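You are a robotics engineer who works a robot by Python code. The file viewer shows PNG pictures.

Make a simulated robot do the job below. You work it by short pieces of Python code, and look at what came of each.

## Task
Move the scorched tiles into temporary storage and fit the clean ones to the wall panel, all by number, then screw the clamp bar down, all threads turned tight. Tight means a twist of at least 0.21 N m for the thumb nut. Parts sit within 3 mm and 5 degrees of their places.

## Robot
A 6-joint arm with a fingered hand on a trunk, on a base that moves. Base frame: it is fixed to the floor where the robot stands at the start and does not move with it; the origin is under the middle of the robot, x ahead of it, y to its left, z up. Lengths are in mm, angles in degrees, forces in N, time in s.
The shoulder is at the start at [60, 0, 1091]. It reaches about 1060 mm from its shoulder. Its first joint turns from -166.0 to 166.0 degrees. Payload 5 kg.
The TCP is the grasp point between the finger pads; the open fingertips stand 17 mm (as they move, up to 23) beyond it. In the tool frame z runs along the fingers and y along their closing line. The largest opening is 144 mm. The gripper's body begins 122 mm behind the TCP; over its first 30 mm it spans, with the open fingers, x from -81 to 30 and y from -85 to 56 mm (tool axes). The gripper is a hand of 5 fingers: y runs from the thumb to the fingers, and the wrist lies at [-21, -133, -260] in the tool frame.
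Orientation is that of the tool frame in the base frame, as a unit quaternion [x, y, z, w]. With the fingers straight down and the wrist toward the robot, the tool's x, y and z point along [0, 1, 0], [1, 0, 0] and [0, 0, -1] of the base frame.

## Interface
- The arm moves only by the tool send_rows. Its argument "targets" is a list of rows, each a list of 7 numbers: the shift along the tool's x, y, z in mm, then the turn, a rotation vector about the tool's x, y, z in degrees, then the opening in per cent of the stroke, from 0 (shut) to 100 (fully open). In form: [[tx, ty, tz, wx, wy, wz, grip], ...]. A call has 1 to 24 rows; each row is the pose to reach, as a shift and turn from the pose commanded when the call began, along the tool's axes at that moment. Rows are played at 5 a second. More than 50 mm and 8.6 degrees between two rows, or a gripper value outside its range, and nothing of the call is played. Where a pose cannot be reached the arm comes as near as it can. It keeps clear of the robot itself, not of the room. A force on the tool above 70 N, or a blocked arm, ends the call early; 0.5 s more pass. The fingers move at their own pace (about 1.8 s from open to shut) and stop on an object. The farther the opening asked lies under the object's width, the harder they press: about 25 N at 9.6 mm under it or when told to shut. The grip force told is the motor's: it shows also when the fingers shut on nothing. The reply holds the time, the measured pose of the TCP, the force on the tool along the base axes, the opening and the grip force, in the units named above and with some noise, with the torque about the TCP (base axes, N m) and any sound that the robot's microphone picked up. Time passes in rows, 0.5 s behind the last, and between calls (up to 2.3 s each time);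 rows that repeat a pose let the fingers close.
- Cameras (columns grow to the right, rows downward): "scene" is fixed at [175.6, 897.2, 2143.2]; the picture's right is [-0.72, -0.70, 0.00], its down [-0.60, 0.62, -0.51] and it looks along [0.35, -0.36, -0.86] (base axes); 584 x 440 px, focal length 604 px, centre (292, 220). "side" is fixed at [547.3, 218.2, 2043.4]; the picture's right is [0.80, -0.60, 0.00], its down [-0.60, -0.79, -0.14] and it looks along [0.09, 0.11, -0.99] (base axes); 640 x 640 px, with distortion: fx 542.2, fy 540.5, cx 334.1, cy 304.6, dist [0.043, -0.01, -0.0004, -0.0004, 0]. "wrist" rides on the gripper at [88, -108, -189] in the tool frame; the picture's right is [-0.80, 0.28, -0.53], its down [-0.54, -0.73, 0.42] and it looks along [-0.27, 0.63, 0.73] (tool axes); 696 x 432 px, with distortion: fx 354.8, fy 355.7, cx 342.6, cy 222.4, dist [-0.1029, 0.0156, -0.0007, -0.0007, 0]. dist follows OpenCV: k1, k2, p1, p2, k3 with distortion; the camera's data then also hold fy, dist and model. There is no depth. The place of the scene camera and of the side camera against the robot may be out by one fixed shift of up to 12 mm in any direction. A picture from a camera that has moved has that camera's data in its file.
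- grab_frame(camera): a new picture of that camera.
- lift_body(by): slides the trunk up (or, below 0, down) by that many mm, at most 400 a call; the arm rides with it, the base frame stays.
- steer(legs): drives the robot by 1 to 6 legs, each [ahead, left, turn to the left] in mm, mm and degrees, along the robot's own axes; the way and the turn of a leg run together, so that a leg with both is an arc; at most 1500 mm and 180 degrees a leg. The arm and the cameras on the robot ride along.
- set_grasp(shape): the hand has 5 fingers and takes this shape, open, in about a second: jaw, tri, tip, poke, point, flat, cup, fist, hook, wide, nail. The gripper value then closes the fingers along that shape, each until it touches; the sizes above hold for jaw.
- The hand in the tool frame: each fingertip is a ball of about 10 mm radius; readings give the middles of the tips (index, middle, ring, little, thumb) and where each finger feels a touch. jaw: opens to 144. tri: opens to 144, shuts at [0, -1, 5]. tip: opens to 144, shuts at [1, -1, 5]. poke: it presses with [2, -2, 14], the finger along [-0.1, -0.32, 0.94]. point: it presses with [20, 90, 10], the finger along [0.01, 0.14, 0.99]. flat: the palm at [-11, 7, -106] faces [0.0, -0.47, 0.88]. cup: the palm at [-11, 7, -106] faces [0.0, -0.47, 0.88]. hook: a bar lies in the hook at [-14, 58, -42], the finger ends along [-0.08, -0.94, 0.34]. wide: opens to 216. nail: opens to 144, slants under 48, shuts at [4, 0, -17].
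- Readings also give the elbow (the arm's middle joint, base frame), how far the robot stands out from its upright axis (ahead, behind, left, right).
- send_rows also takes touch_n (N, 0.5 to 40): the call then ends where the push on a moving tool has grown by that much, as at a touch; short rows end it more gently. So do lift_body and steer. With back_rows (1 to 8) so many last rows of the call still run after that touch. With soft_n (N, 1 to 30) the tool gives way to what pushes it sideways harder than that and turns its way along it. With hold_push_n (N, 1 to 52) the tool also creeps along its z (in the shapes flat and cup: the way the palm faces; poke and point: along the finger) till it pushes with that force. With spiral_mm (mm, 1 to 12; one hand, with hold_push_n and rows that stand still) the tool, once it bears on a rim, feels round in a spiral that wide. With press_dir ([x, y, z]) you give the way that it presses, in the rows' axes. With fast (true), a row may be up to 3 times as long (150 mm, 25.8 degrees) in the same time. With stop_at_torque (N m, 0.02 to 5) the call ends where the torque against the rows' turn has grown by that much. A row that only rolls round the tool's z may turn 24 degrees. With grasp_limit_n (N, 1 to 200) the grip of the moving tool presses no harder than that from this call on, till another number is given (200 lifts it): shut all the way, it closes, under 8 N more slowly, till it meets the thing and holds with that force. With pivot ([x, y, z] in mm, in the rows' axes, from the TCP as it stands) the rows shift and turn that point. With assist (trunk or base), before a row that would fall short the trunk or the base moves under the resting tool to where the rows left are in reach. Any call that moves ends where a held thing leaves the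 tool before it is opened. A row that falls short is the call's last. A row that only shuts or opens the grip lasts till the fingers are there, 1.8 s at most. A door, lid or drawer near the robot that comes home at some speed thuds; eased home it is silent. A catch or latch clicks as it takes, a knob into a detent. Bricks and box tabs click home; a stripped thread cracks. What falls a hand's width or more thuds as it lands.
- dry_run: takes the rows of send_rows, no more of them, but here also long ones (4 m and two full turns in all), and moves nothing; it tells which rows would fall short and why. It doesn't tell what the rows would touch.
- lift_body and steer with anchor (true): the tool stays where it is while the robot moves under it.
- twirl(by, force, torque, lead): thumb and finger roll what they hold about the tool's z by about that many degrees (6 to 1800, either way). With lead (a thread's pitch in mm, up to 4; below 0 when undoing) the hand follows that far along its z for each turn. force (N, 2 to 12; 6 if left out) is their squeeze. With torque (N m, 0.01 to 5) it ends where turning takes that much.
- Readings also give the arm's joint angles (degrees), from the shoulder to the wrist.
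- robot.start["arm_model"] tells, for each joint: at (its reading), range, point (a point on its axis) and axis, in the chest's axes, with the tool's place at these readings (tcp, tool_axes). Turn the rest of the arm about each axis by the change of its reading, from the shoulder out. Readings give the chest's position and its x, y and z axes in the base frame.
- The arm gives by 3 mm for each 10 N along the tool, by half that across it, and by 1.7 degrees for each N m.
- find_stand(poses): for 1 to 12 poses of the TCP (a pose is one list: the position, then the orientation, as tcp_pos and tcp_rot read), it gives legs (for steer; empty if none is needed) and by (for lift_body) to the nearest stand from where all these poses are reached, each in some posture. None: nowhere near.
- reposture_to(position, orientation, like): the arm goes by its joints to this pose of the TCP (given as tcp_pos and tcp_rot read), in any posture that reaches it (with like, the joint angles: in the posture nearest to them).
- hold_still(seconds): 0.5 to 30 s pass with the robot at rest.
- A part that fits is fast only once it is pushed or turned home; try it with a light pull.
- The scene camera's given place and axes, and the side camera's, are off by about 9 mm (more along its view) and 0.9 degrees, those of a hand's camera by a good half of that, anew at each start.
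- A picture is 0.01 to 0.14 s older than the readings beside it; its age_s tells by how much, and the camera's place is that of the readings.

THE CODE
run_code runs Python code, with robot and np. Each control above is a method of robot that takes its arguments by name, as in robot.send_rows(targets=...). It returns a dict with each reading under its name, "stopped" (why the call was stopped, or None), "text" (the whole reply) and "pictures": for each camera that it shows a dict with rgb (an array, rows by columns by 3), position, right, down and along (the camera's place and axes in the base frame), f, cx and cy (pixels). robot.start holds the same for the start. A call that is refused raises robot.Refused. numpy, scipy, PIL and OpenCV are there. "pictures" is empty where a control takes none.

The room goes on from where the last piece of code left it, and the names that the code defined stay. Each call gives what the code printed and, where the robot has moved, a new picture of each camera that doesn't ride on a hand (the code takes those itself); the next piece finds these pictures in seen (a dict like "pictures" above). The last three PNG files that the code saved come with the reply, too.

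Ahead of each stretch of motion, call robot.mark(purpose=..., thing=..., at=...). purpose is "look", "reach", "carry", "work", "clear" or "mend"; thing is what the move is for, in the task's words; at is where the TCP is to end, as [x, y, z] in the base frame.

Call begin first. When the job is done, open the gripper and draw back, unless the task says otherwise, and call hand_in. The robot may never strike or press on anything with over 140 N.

Request:
begin()

```text
The code runs in /workdir/runs/start0.
clock: 0.0
tcp_pos: [519.0, -85.2, 1154.3]
tcp_rot: [0.707, 0.707, 0.0, 0.0]
contact_force: [0.7, -0.5, 0.1]
torque: [0.02, 0.02, -0.02]
grip_width: 143.8
grip_force: 0.1
shape: jaw
fingertips: [[8.7, 80.9, 5.1], [-16.0, 81.9, 6.2], [-39.3, 82.9, 0.4], [-60.5, 79.7, -25.5], [0.4, -82.7, 3.1]]
joint angles: [18.2, -17.6, 0.0, 116.5, 0.6, 54.2, -39.5]
elbow: [-9.0, 20.5, 1441.5]
trunk travel left (down, up): [-500.0, 90.0]
robot x, y, heading: [-1.9, -1.3, -0.2]
stands out: [626.0, 319.0, 319.0, 319.0]
chest position: [0.3, -0.3, 1091.2]
chest axes: [[1.0, 0.0, -0.0003], [0.0, 1.0, -0.0002], [0.0003, 0.0002, 1.0]]
at 0 s; pictures: scene, side
```

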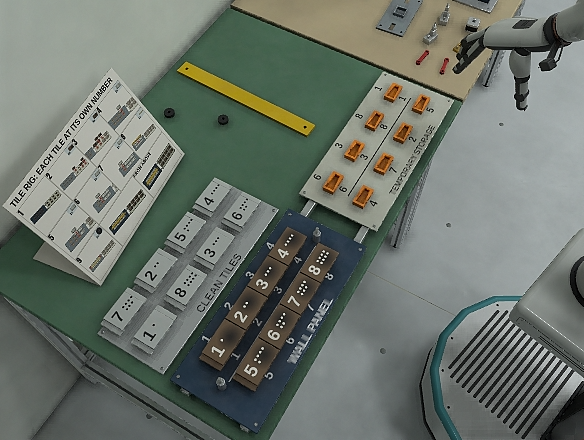

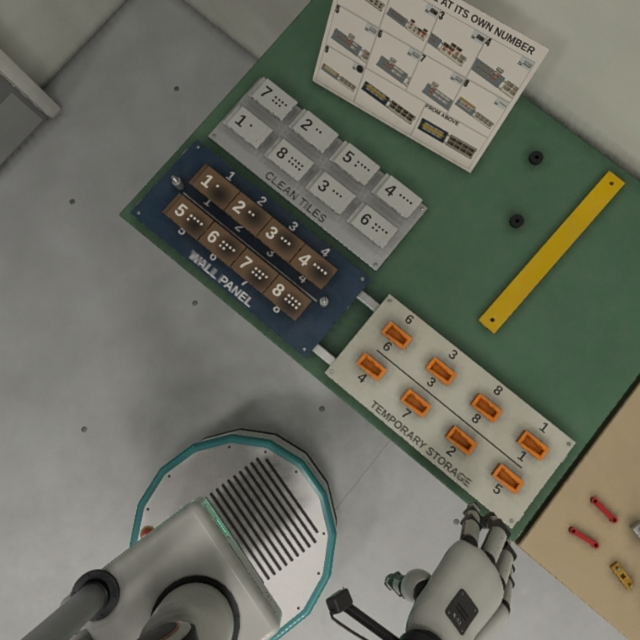

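```python
import numpy as np, cv2
from PIL import Image
s=robot.start
for k,v in s.items():
    if k!='pictures': print(k, v)
for c,p in s['pictures'].items():
    print(c,{k:(v if k!='rgb' else v.shape) for k,v in p.items()})
def save(img,name,box=None,z=1):
    im=Image.fromarray(img)
    if box: im=im.crop(box)
    if z!=1: im=im.resize((int(im.width*z),int(im.height*z)),Image.LANCZOS)
    im.save(name)
save(s['pictures']['scene']['rgb'],'a.png',(0,50,200,300),6)
save(s['pictures']['side']['rgb'],'b.png',(300,0,560,180),6)
w=robot.grab_frame(camera='wrist')
print(w.keys())
save(w['pictures']['wrist']['rgb'],'c.png',None,2)
print({k:(v if k!='rgb' else v.shape) for k,v in w['pictures']['wrist'].items()})
```

```text
stopped None
text clock: 0.0
tcp_pos: [519.0, -85.2, 1154.3]
tcp_rot: [0.707, 0.707, 0.0, 0.0]
contact_force: [0.7, -0.5, 0.1]
torque: [0.02, 0.02, -0.02]
grip_width: 143.8
grip_force: 0.1
shape: jaw
fingertips: [[8.7, 80.9, 5.1], [-16.0, 81.9, 6.2], [-39.3, 82.9, 0.4], [-60.5, 79.7, -25.5], [0.4, -82.7, 3.1]]
joint angles: [18.2, -17.6, 0.0, 116.5, 0.6, 54.2, -39.5]
elbow: [-9.0, 20.5, 1441.5]
trunk travel left (down, up): [-500.0, 90.0]
robot x, y, heading: [-1.9, -1.3, -0.2]
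stands out: [626.0, 319.0, 319.0, 319.0]
chest position: [0.3, -0.3, 1091.2]
chest axes: [[1.0, 0.0, -0.0003], [0.0, 1.0, -0.0002], [0.0003, 0.0002, 1.0]]
clock 0.0
tcp_pos [519.0, -85.2, 1154.3]
tcp_rot [0.707, 0.707, 0.0, 0.0]
contact_force [0.7, -0.5, 0.1]
torque [0.02, 0.02, -0.02]
grip_width 143.8
grip_force 0.1
shape jaw
fingertips [[8.7, 80.9, 5.1], [-16.0, 81.9, 6.2], [-39.3, 82.9, 0.4], [-60.5, 79.7, -25.5], [0.4, -82.7, 3.1]]
joint angles [18.2, -17.6, 0.0, 116.5, 0.6, 54.2, -39.5]
elbow [-9.0, 20.5, 1441.5]
trunk travel left (down, up) [-500.0, 90.0]
robot x, y, heading [-1.9, -1.3, -0.2]
stands out [626.0, 319.0, 319.0, 319.0]
chest position [0.3, -0.3, 1091.2]
chest axes [[1.0, 0.0, -0.0003], [0.0, 1.0, -0.0002], [0.0003, 0.0002, 1.0]]
arm_model {'at': [18.15, -17.65, 0.0, 116.53, 0.6, 54.24, -39.46], 'range': [[-164.0, 164.0], [-84.0, 118.0], [0.0, 0.0], [2.0, 147.0], [-164.0, 164.0], [-164.0, 164.0], [-172.0, 172.0]], 'point': [[59.7, -0.2, -171.4], [59.6, -0.3, 0.3], [29.0, 9.7, 101.4], [-6.9, 21.4, 349.2], [122.0, -20.9, 367.6], [384.0, -106.7, 324.6], [426.1, -106.7, 268.7]], 'axis': [[0.0003, 0.0002, -1.0], [0.3116, 0.9502, 0.0003], [0.0, 0.0, 0.0], [0.3116, 0.9502, 0.0003], [0.9389, -0.3078, -0.1542], [0.7407, 0.6684, -0.0679], [0.6021, 0.0, -0.7984]], 'slides': [False, False, False, False, False, False, False], 'tcp': [517.4, -85.4, 64.4], 'tool_axes': [[0.0003, 1.0, 0.0002], [1.0, -0.0003, 0.0003], [0.0003, 0.0002, -1.0]]}
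scene {'position': array([ 175.6,  897.2, 2143.2]), 'right': array([-0.7159, -0.6982,  0.    ]), 'down': array([-0.6023,  0.6176, -0.5058]), 'along': array([ 0.3531, -0.3621, -0.8626]), 'f': 604.4, 'cx': 292.0, 'cy': 220.0, 'age_s': 0.053, 'rgb': (440, 584, 3)}
wrist {'position': array([ 409.8,    2.8, 1343.2]), 'right': array([ 0.2832, -0.797 ,  0.5334]), 'down': array([-0.7272, -0.5411, -0.4224]), 'along': array([ 0.6254, -0.2683, -0.7328]), 'f': 354.8, 'cx': 342.6, 'cy': 222.4, 'fy': 355.7, 'dist': array([-0.1029,  0.0156, -0.0007, -0.0007,  0.    ]), 'model': 'radial', 'age_s': 0.048, 'rgb': (432, 696, 3)}
side {'position': array([ 547.3,  218.2, 2043.4]), 'right': array([ 0.7991, -0.6011,  0.    ]), 'down': array([-0.5951, -0.7911, -0.1419]), 'along': array([ 0.0853,  0.1134, -0.9899]), 'f': 542.2, 'cx': 334.1, 'cy': 304.6, 'fy': 540.5, 'dist': array([ 0.043 , -0.01  , -0.0004, -0.0004,  0.    ]), 'model': 'radial', 'age_s': 0.043, 'rgb': (640, 640, 3)}
dict_keys(['stopped', 'text', 'taken', 'pictures'])
{'position': array([ 409.8,    2.8, 1343.2]), 'right': array([ 0.2832, -0.797 ,  0.5334]), 'down': array([-0.7272, -0.5411, -0.4224]), 'along': array([ 0.6254, -0.2683, -0.7328]), 'f': 354.8, 'cx': 342.6, 'cy': 222.4, 'fy': 355.7, 'dist': array([-0.1029,  0.0156, -0.0007, -0.0007,  0.    ]), 'model': 'radial', 'age_s': 0.048, 'rgb': (432, 696, 3)}
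at 0 s; pictures: a.png, b.png, c.png
```

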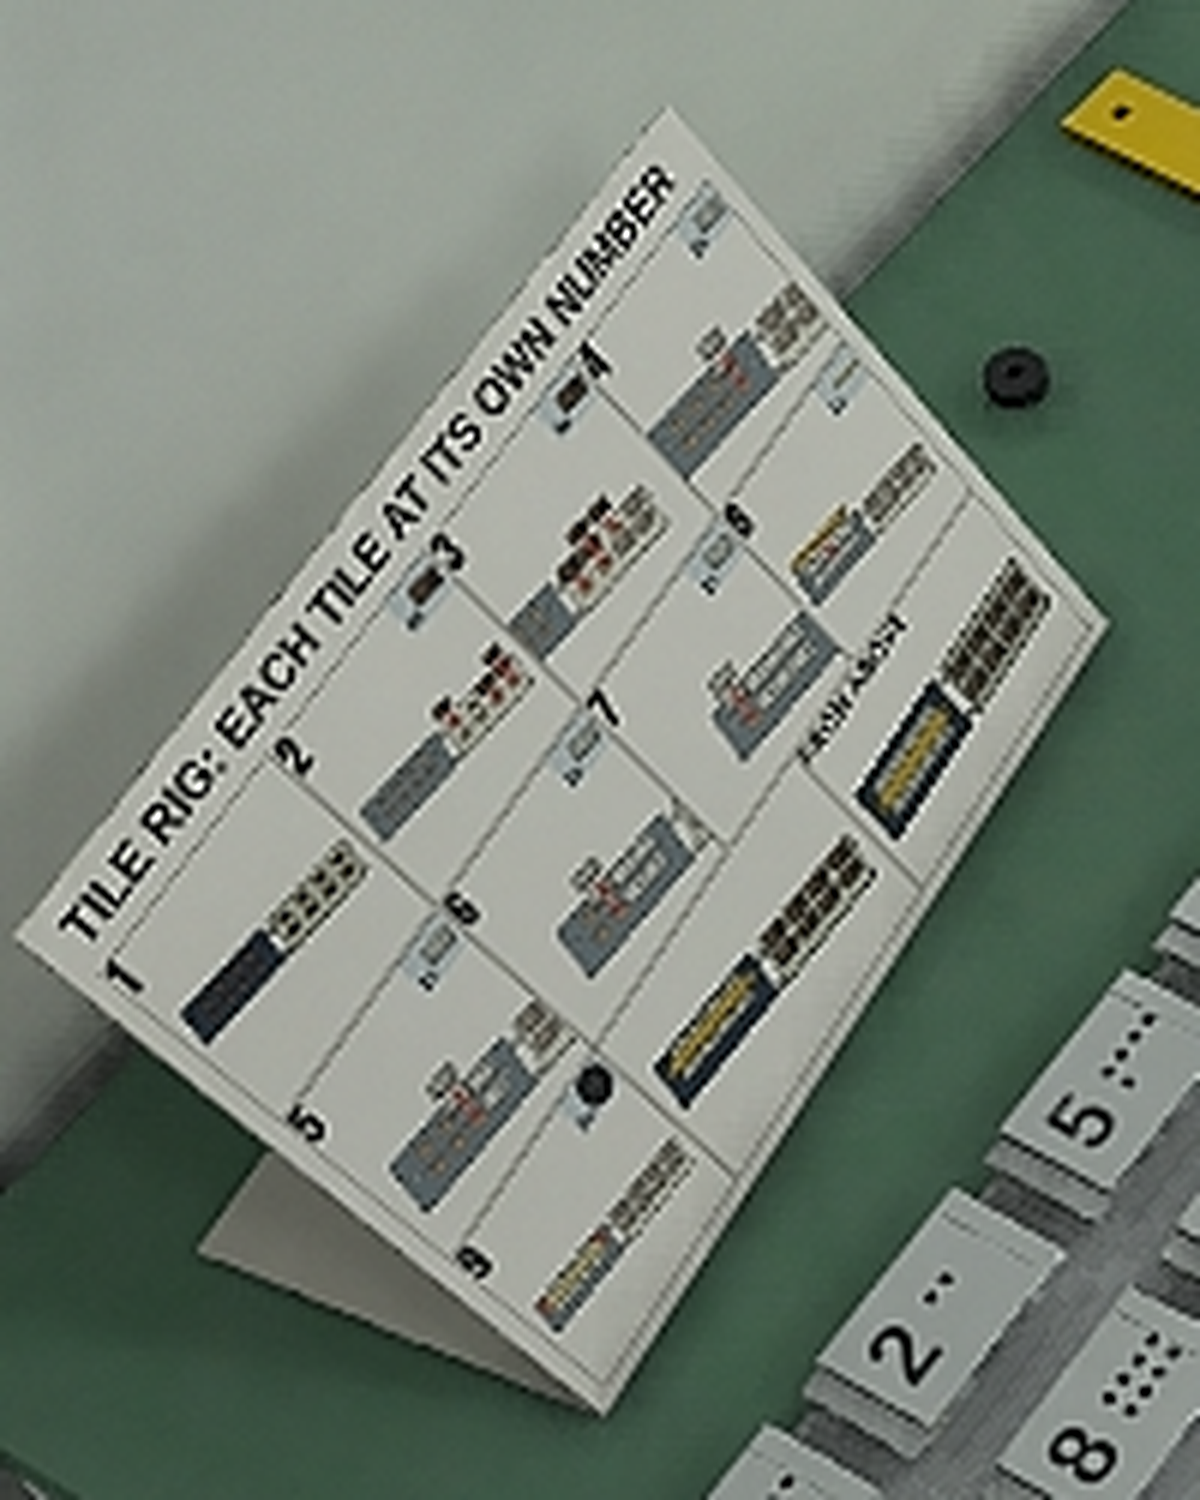

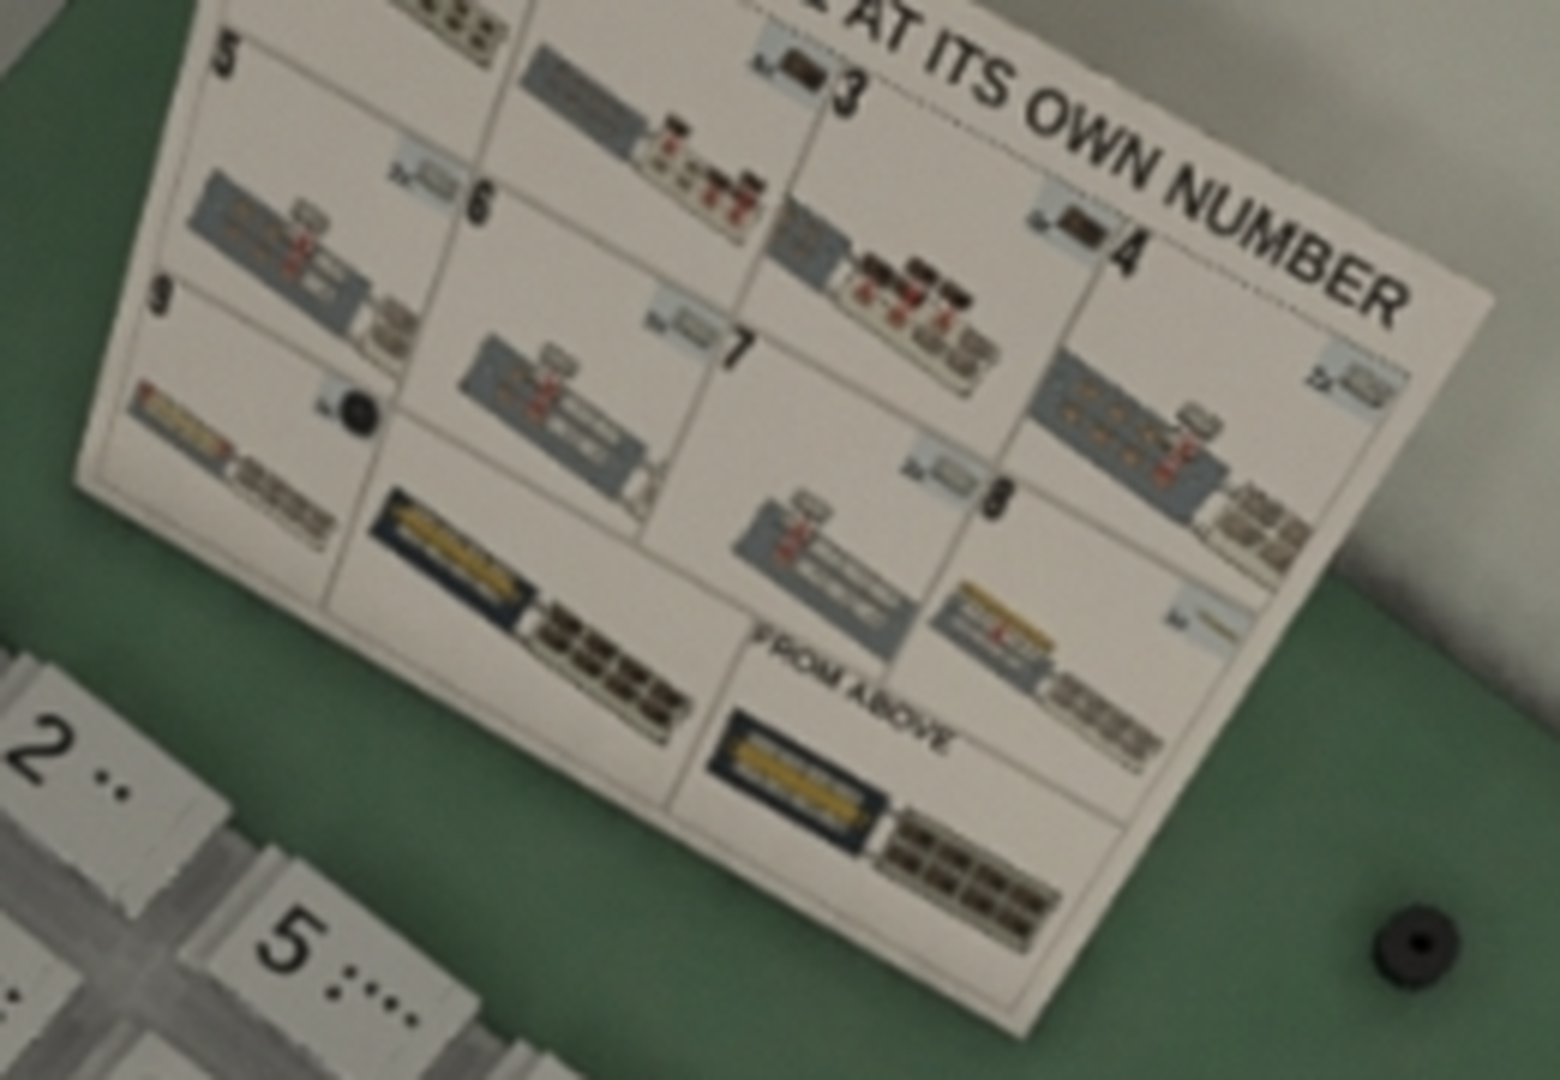

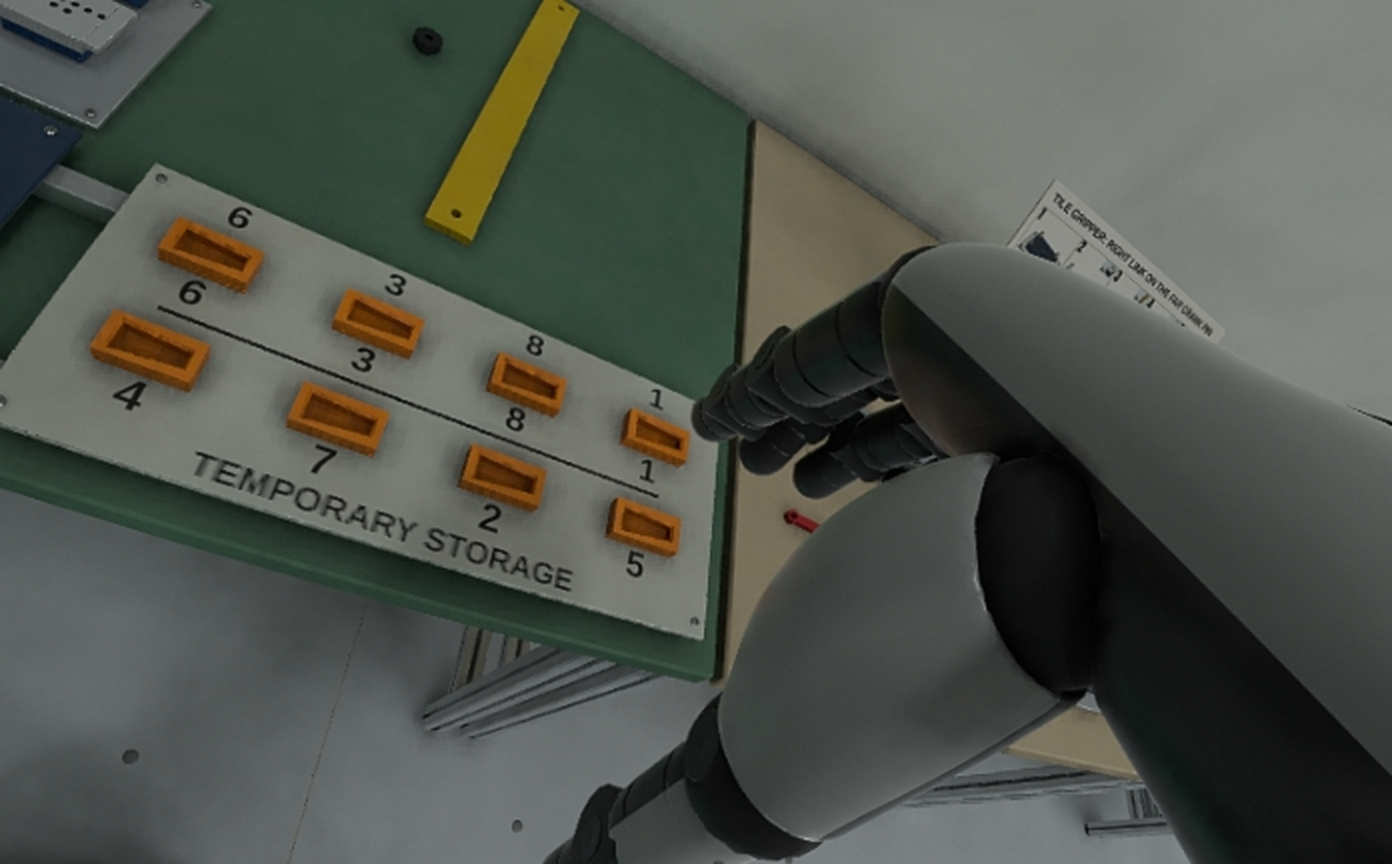

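```python
def grab(cam,n=1):
    ims=[]
    for i in range(n):
        p=robot.grab_frame(camera=cam)['pictures'][cam]; ims.append(p['rgb'].astype(np.float32))
    p=dict(p); p['rgbf']=np.mean(ims,0); p['rgb']=np.clip(p['rgbf']+.5,0,255).astype(np.uint8)
    return p
SC0=grab('scene',8); SI0=grab('side',8); W0=grab('wrist',8)
def gam(img,g=0.7): return (255*(img/255.)**g).astype(np.uint8)
save(gam(SC0['rgb']),'a.png',(160,200,380,440),6)
save(gam(SC0['rgb']),'b.png',(90,170,290,380),7)
save(gam(SI0['rgb']),'c.png',(120,60,440,360),5)
print(robot.hold_still.__doc__)
```

```text
None
at 0 s; pictures: a.png, b.png, c.png
```

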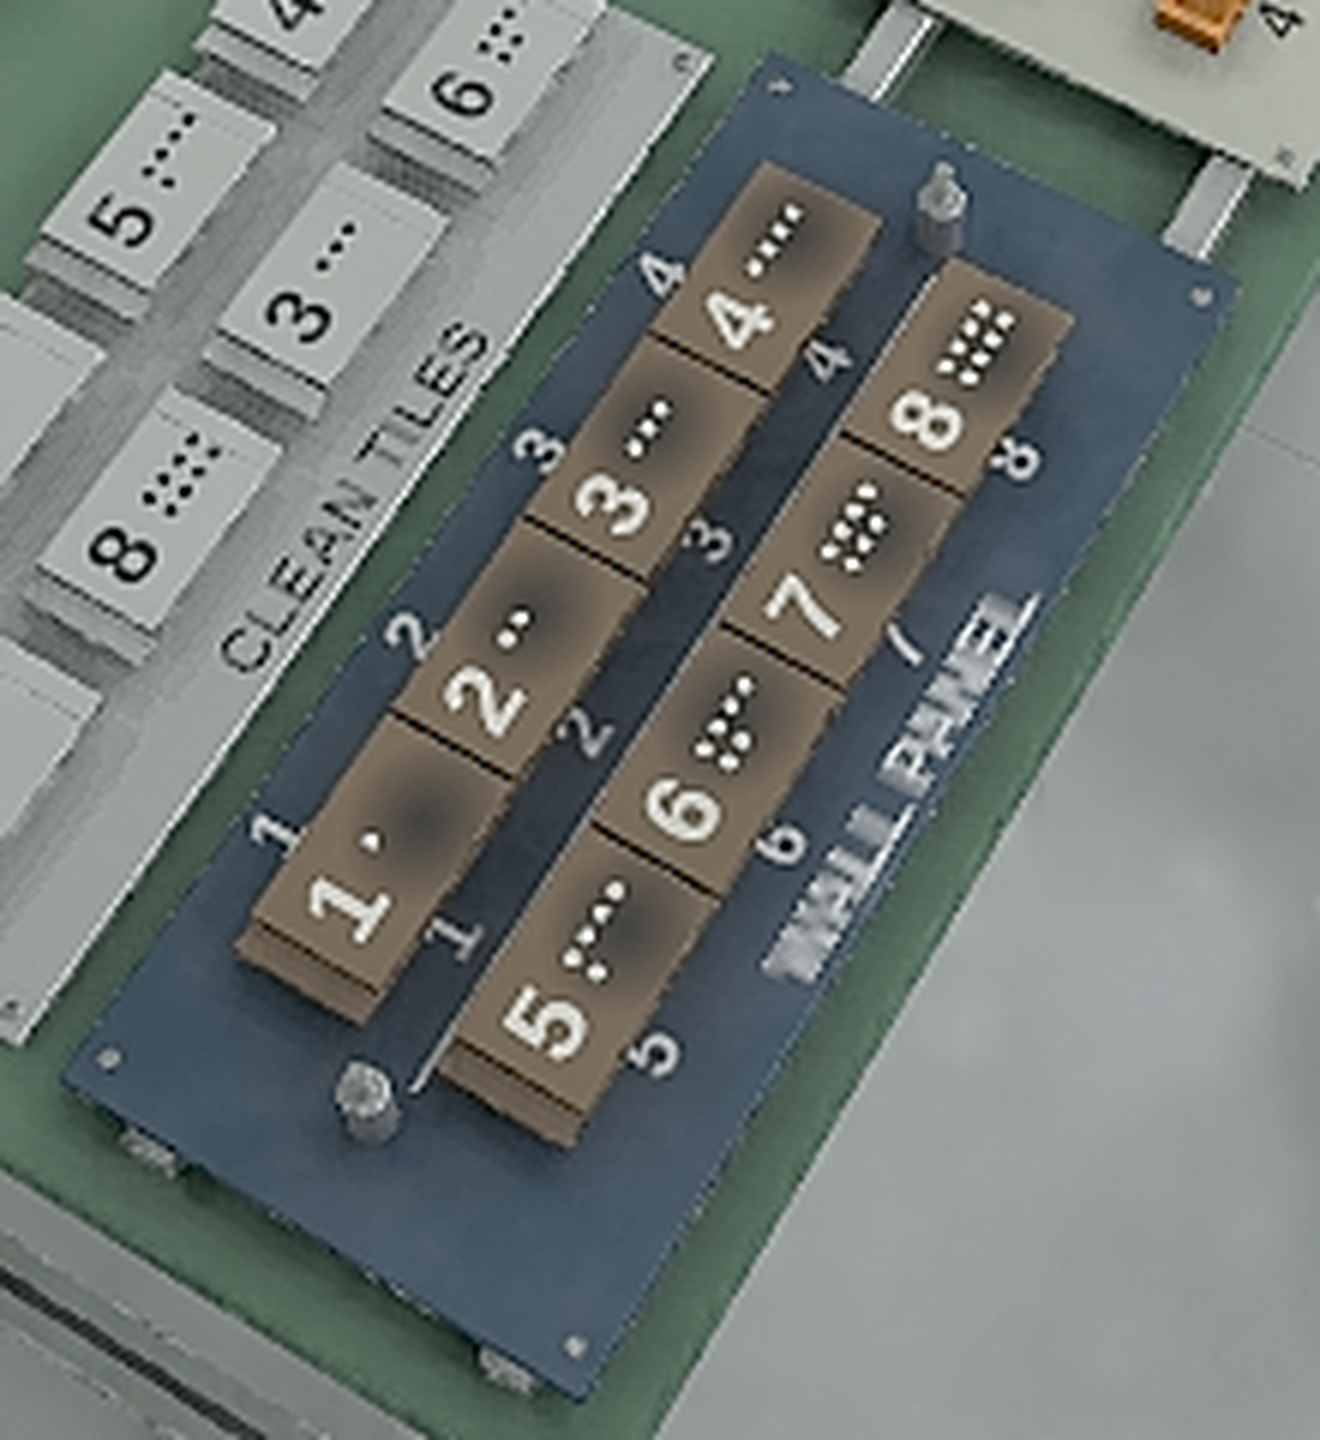

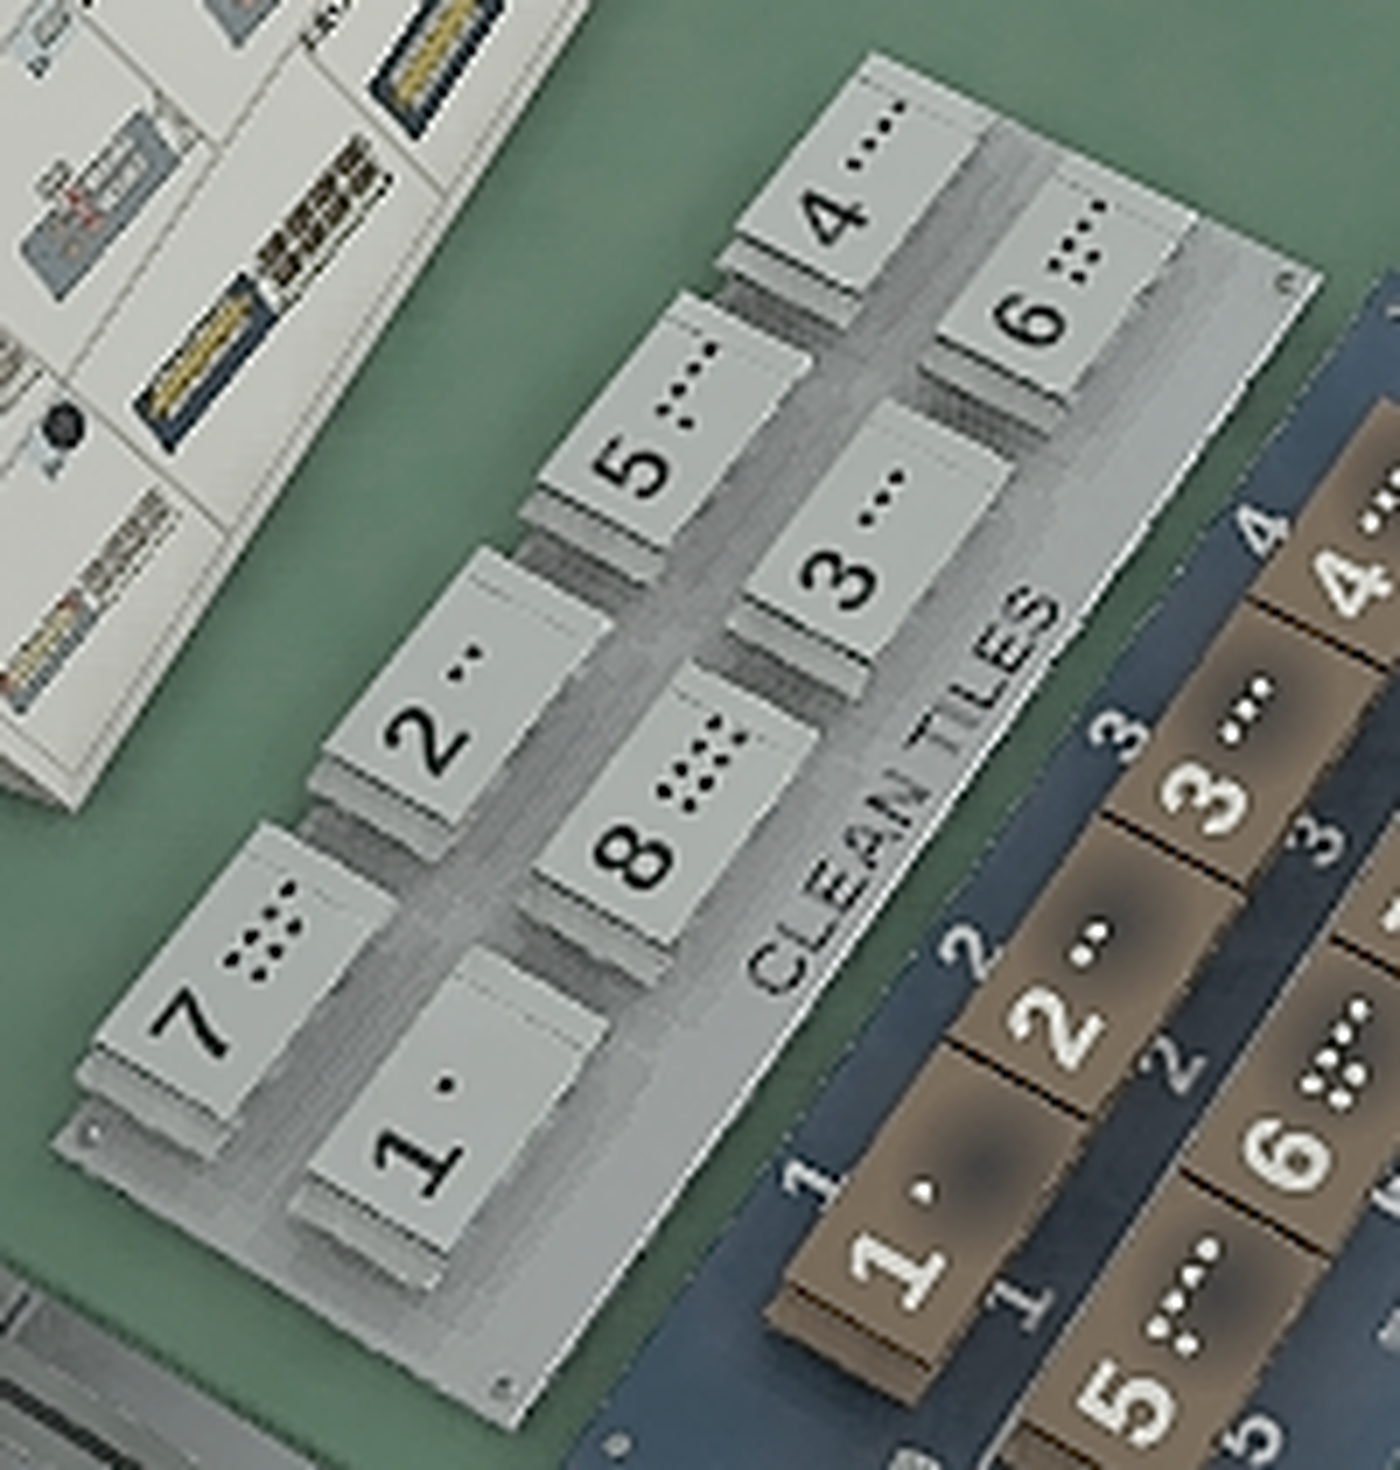

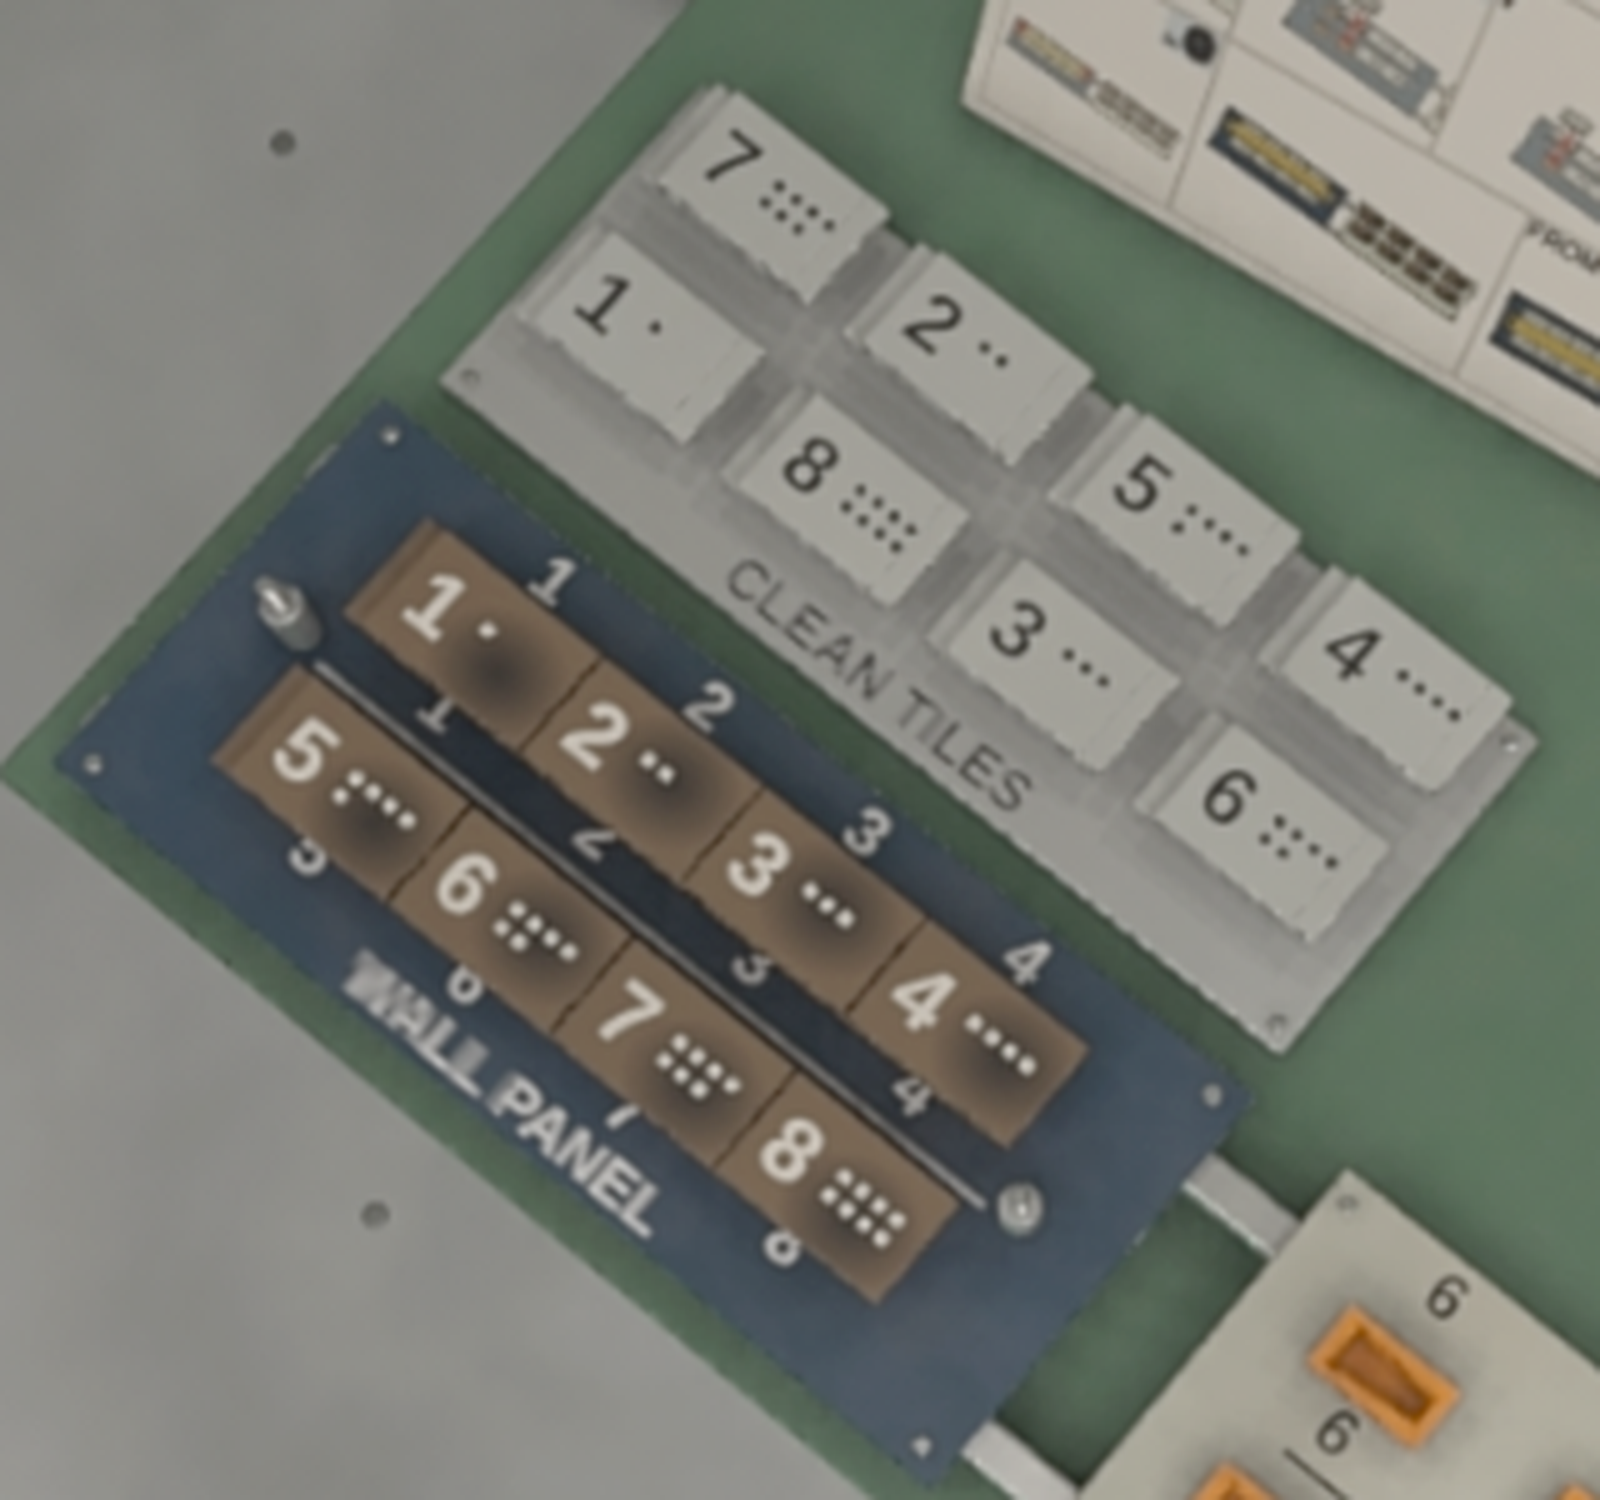

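```python
save(gam(W0['rgb']),'a.png',(0,70,380,330),4)
save(gam(W0['rgb'],0.55),'b.png',(0,0,300,130),5)
save(gam(SI0['rgb']),'c.png',(320,130,640,540),4)
```

```text
at 0 s; pictures: a.png, b.png, c.png
```

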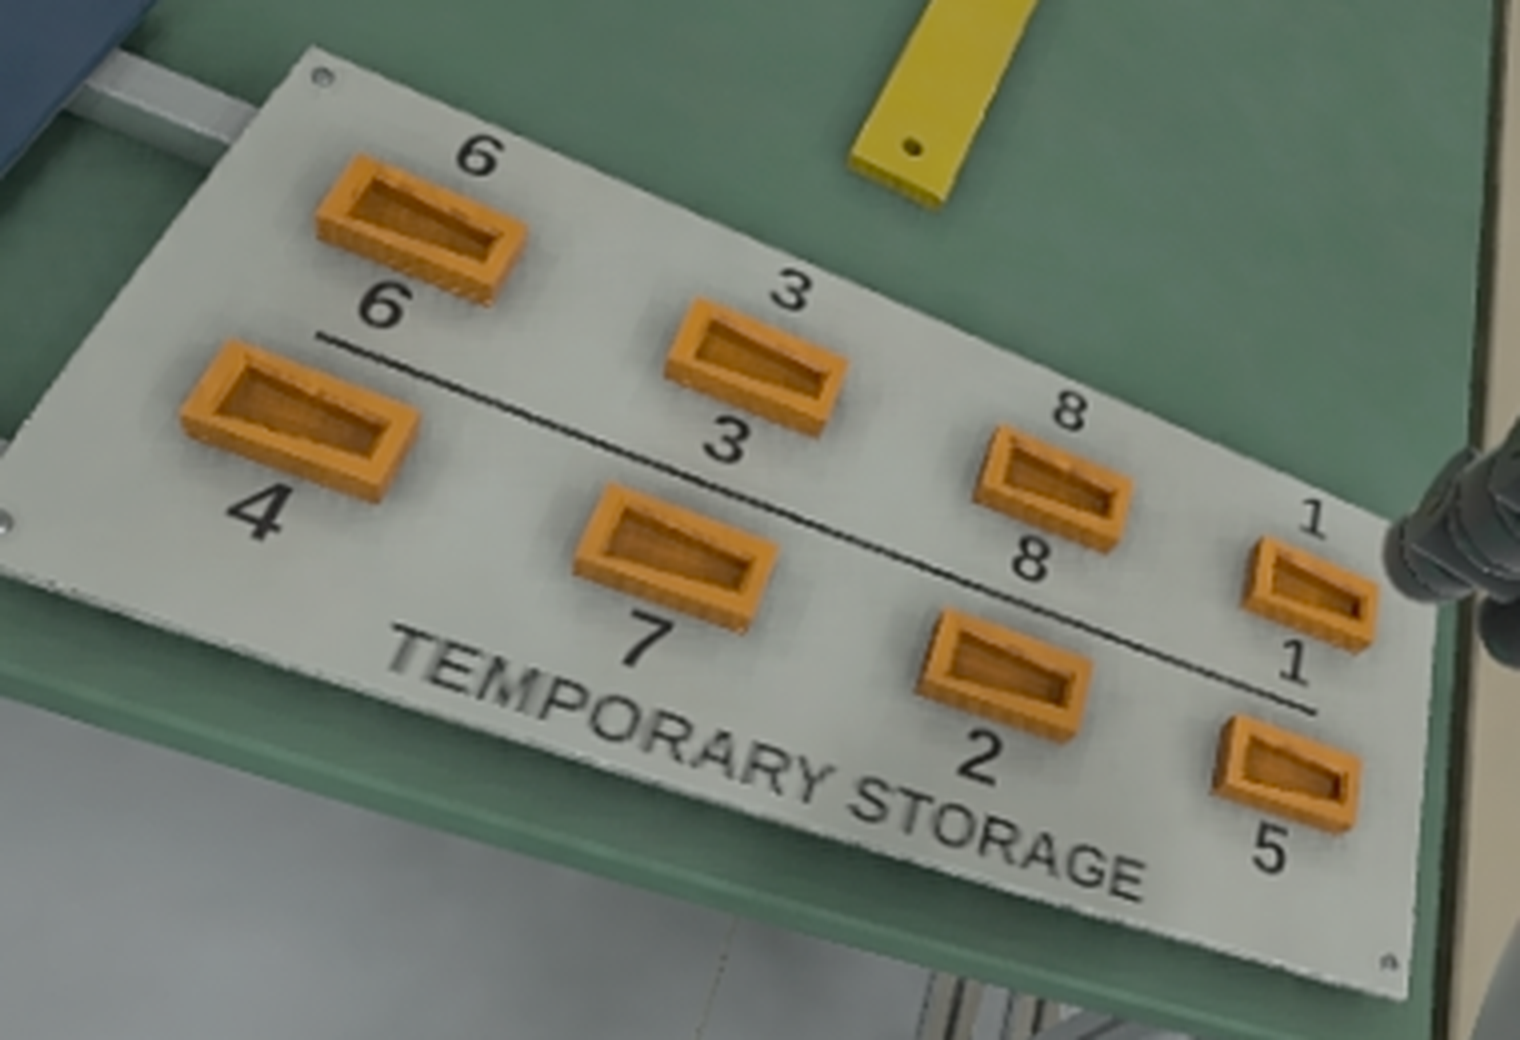

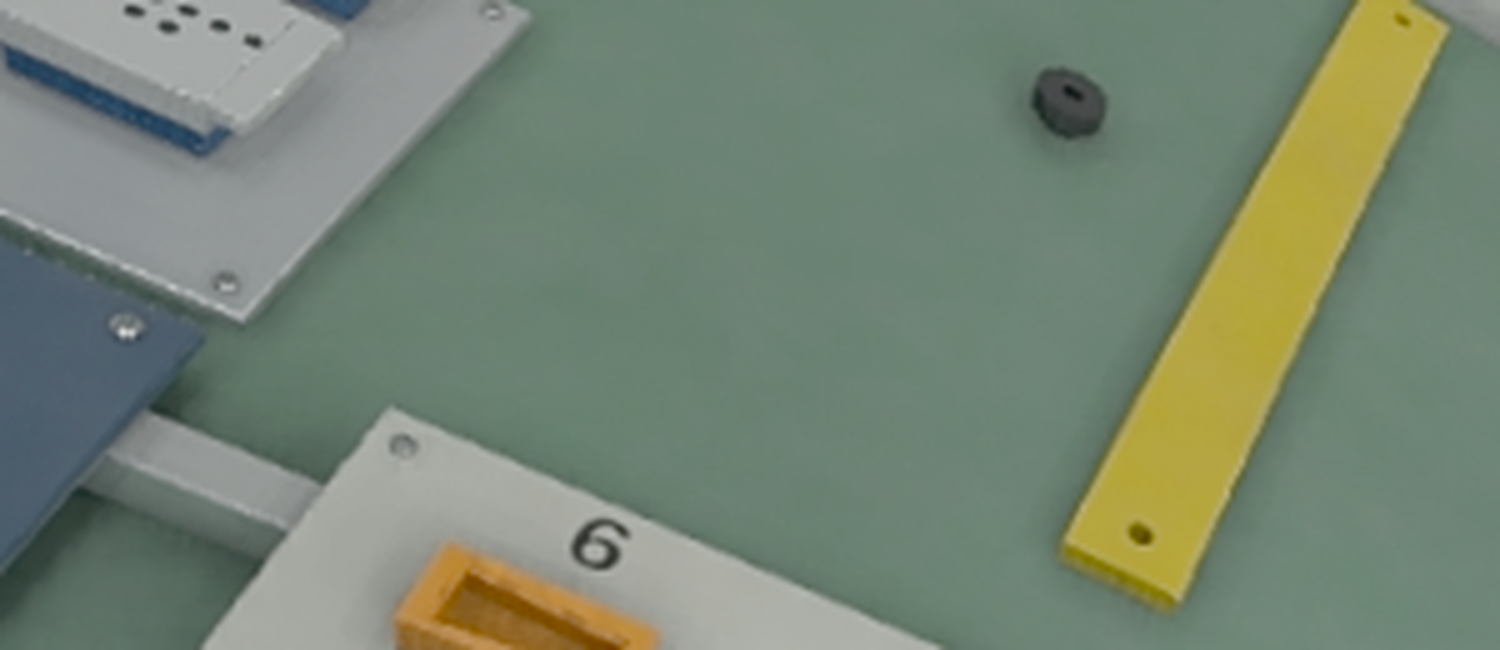

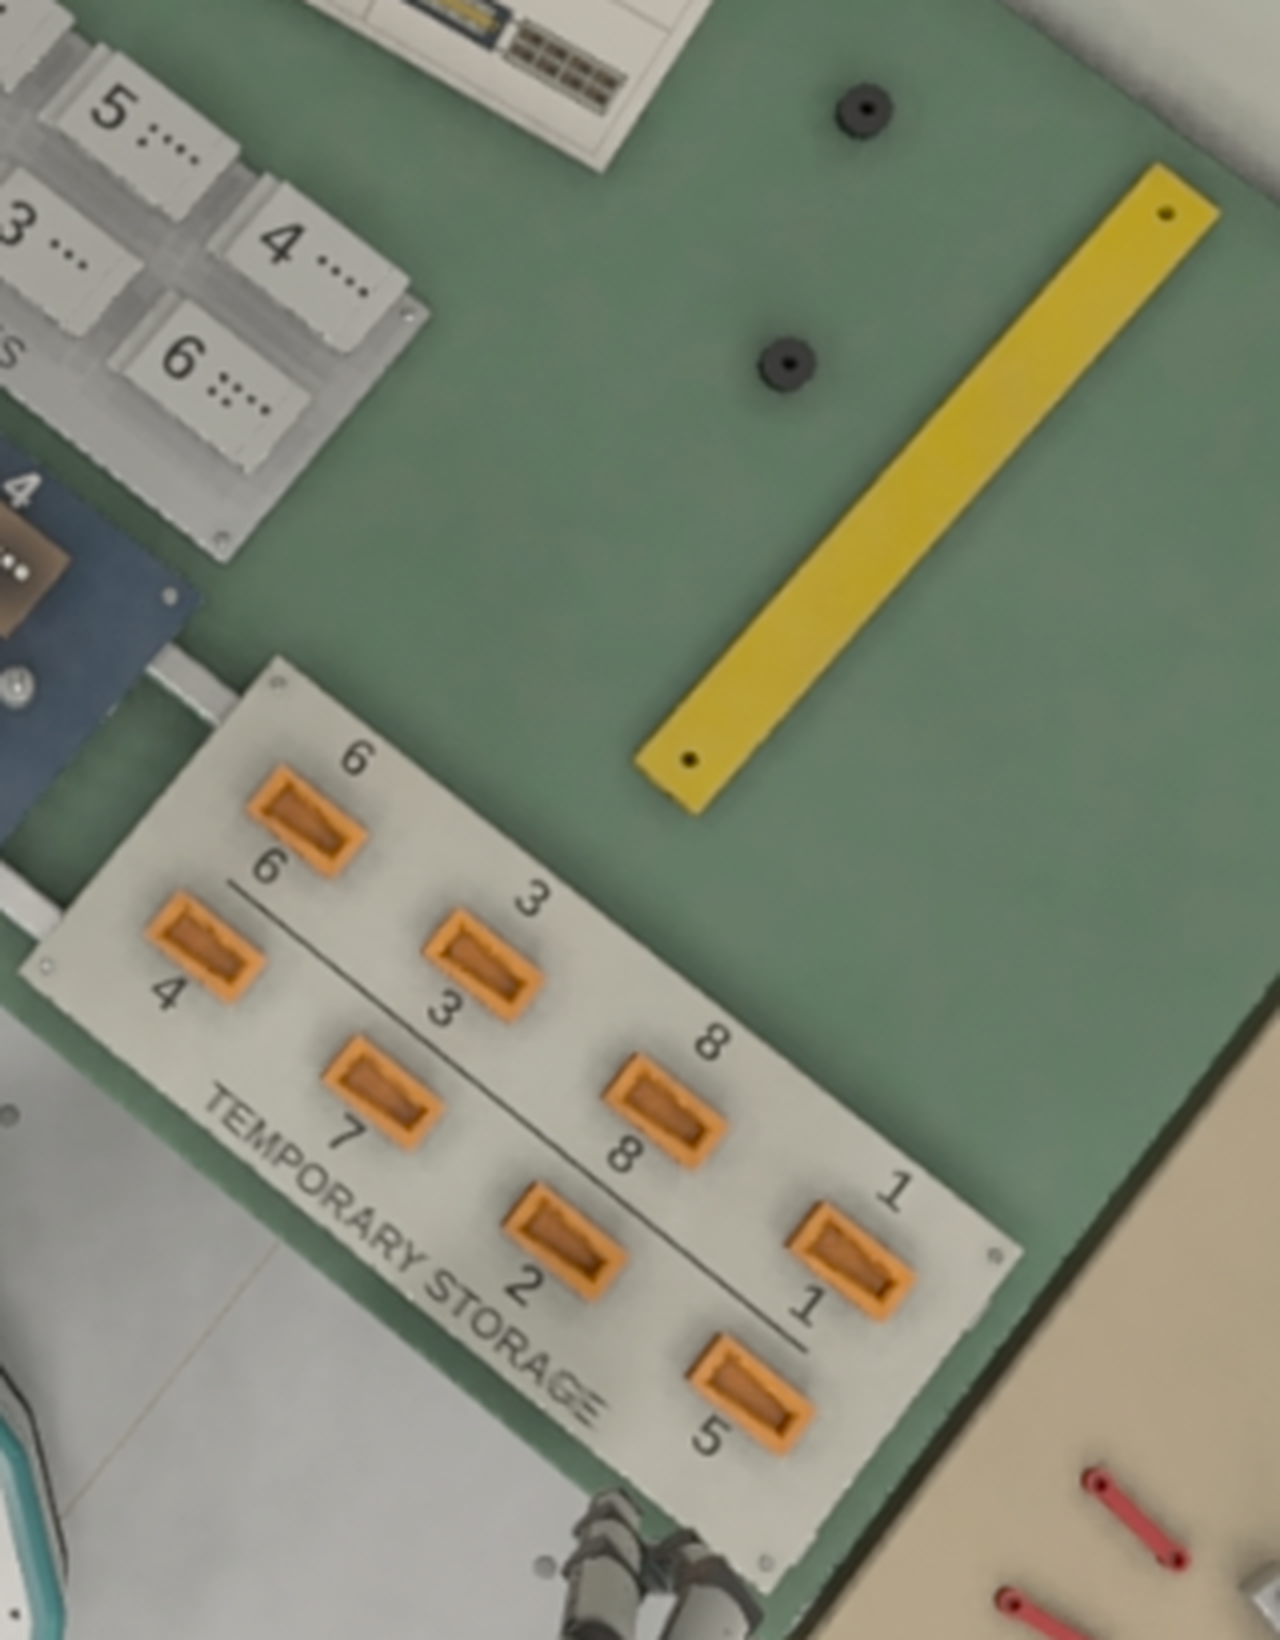

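```python
from scipy.spatial.transform import Rotation as Rot
from scipy.optimize import least_squares
np.set_printoptions(precision=2,suppress=True,linewidth=160)
def cam(p):
    R=np.array([p['right'],p['down'],p['along']],float)
    U,S,Vt=np.linalg.svd(R); R=U@Vt
    return dict(R=R,C=np.array(p['position'],float),K=np.array([[p['f'],0,p['cx']],[0,p.get('fy',p['f']),p['cy']],[0,0,1.]]),D=np.array(p.get('dist',np.zeros(5)),float),img=p['rgb'])
def proj(c,X):
    X=np.asarray(X,float); Y=(X-c['C'])@c['R'].T
    x=Y[...,0]/Y[...,2]; y=Y[...,1]/Y[...,2]; k1,k2,p1,p2,k3=c['D']; r2=x*x+y*y
    d=1+k1*r2+k2*r2*r2+k3*r2**3
    xd=x*d+2*p1*x*y+p2*(r2+2*x*x); yd=y*d+p1*(r2+2*y*y)+2*p2*x*y
    return np.stack([c['K'][0,0]*xd+c['K'][0,2],c['K'][1,1]*yd+c['K'][1,2]],-1)
def ray(c,uv):
    n=cv2.undistortPointsIter(np.array(uv,float).reshape(-1,1,2),c['K'],c['D'],None,None,(3,50,1e-9)).reshape(-1,2)
    d=np.c_[n,np.ones(len(n))]@c['R']; d/=np.linalg.norm(d,axis=1)[:,None]
    return d[0] if np.ndim(uv)==1 else d
def onz(c,uv,z):
    d=ray(c,uv); t=(z-c['C'][2])/d[...,2]
    return c['C']+d*np.asarray(t)[...,None]
def tri(obs):
    A=np.zeros((3,3)); b=np.zeros(3)
    for c,uv in obs:
        d=ray(c,uv); M=np.eye(3)-np.outer(d,d); A+=M; b+=M@c['C']
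    X=np.linalg.solve(A,b)
    return X,[np.round(proj(c,X)-uv,1) for c,uv in obs]
sc,si,w0=cam(SC0),cam(SI0),cam(W0)
# pixel coords (continuous, 0 = left edge)
def P(x,y,box,z): return np.array([box[0]+x/z,box[1]+y/z])
bs=(320,130); bw=(0,70)
print('stor TL',tri([(si,P(278,682,bs,4)),(w0,P(322,77,bw,4))]))
print('stor BR',tri([(si,P(766,1562,bs,4)),(w0,P(1389,962,bw,4))]))
print('bar hole',tri([(si,P(689,759,bs,4)),(w0,P(912,147,bw,4))]))
print('bar hole2',tri([(si,P(1166,213,bs,4)),(w0,P(1402,19,(0,0),5))]))
print('panel TR',tri([(si,P(169,596,bs,4)),(w0,P(126,326,(0,0),5)),(sc,P(780,86,(160,200),6))]))
b=(120,60)
print('panel TL',tri([(si,P(391,435,b,5)),(sc,P(108,1058,(160,200),6))]))
print('panel BL',tri([(si,P(93,764,b,5)),(sc,P(575,1346,(160,200),6))]))
print('panel BR',tri([(si,P(921,1445,b,5)),(sc,P(1202,296,(160,200),6))]))
print('tile1 dot',tri([(si,P(487,629,b,5)),(sc,P(372,840,(160,200),6))]))
print('ctile1 dot',tri([(si,P(655,327,b,5)),(sc,P(446,1084,(90,170),7))]))
save(gam(SC0['rgb']),'a.png',(280,60,480,260),7)
save(gam(SC0['rgb']),'b.png',(150,50,330,150),8)
```

```text
stor TL (array([752.06, 288.63, 857.22]), [array([-0.6, -0.1]), array([ 0.9, -0. ])])
stor BR (array([ 669.21, -231.74,  862.37]), [array([1.1, 2.2]), array([-2.3, -1.6])])
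bar hole (array([910.78, 116.57, 844.76]), [array([0.4, 0.2]), array([-0.5, -0.1])])
bar hole2 (array([1318.64,  198.99,  853.93]), [array([0.2, 0.1]), array([-0.1, -0. ])])
panel TR (array([723.13, 356.97, 868.84]), [array([-2.2,  4. ]), array([-0.5,  0.7]), array([-4., -2.])])
panel TL (array([608.12, 812.39, 885.32]), [array([-2.3,  5. ]), array([-5.3, -2.3])])
panel BL (array([418.32, 765.99, 887.73]), [array([-2.1,  4.1]), array([-4.7, -1.7])])
panel BR (array([531.49, 310.27, 869.02]), [array([-1.6,  3.2]), array([-3.2, -0.9])])
tile1 dot (array([589.07, 699.75, 918.1 ]), [array([-2.3,  4.8]), array([-5. , -2.1])])
ctile1 dot (array([729.39, 776.93, 897.28]), [array([-2.5,  5.5]), array([-5.5, -2.6])])
at 0 s; pictures: a.png, b.png
```

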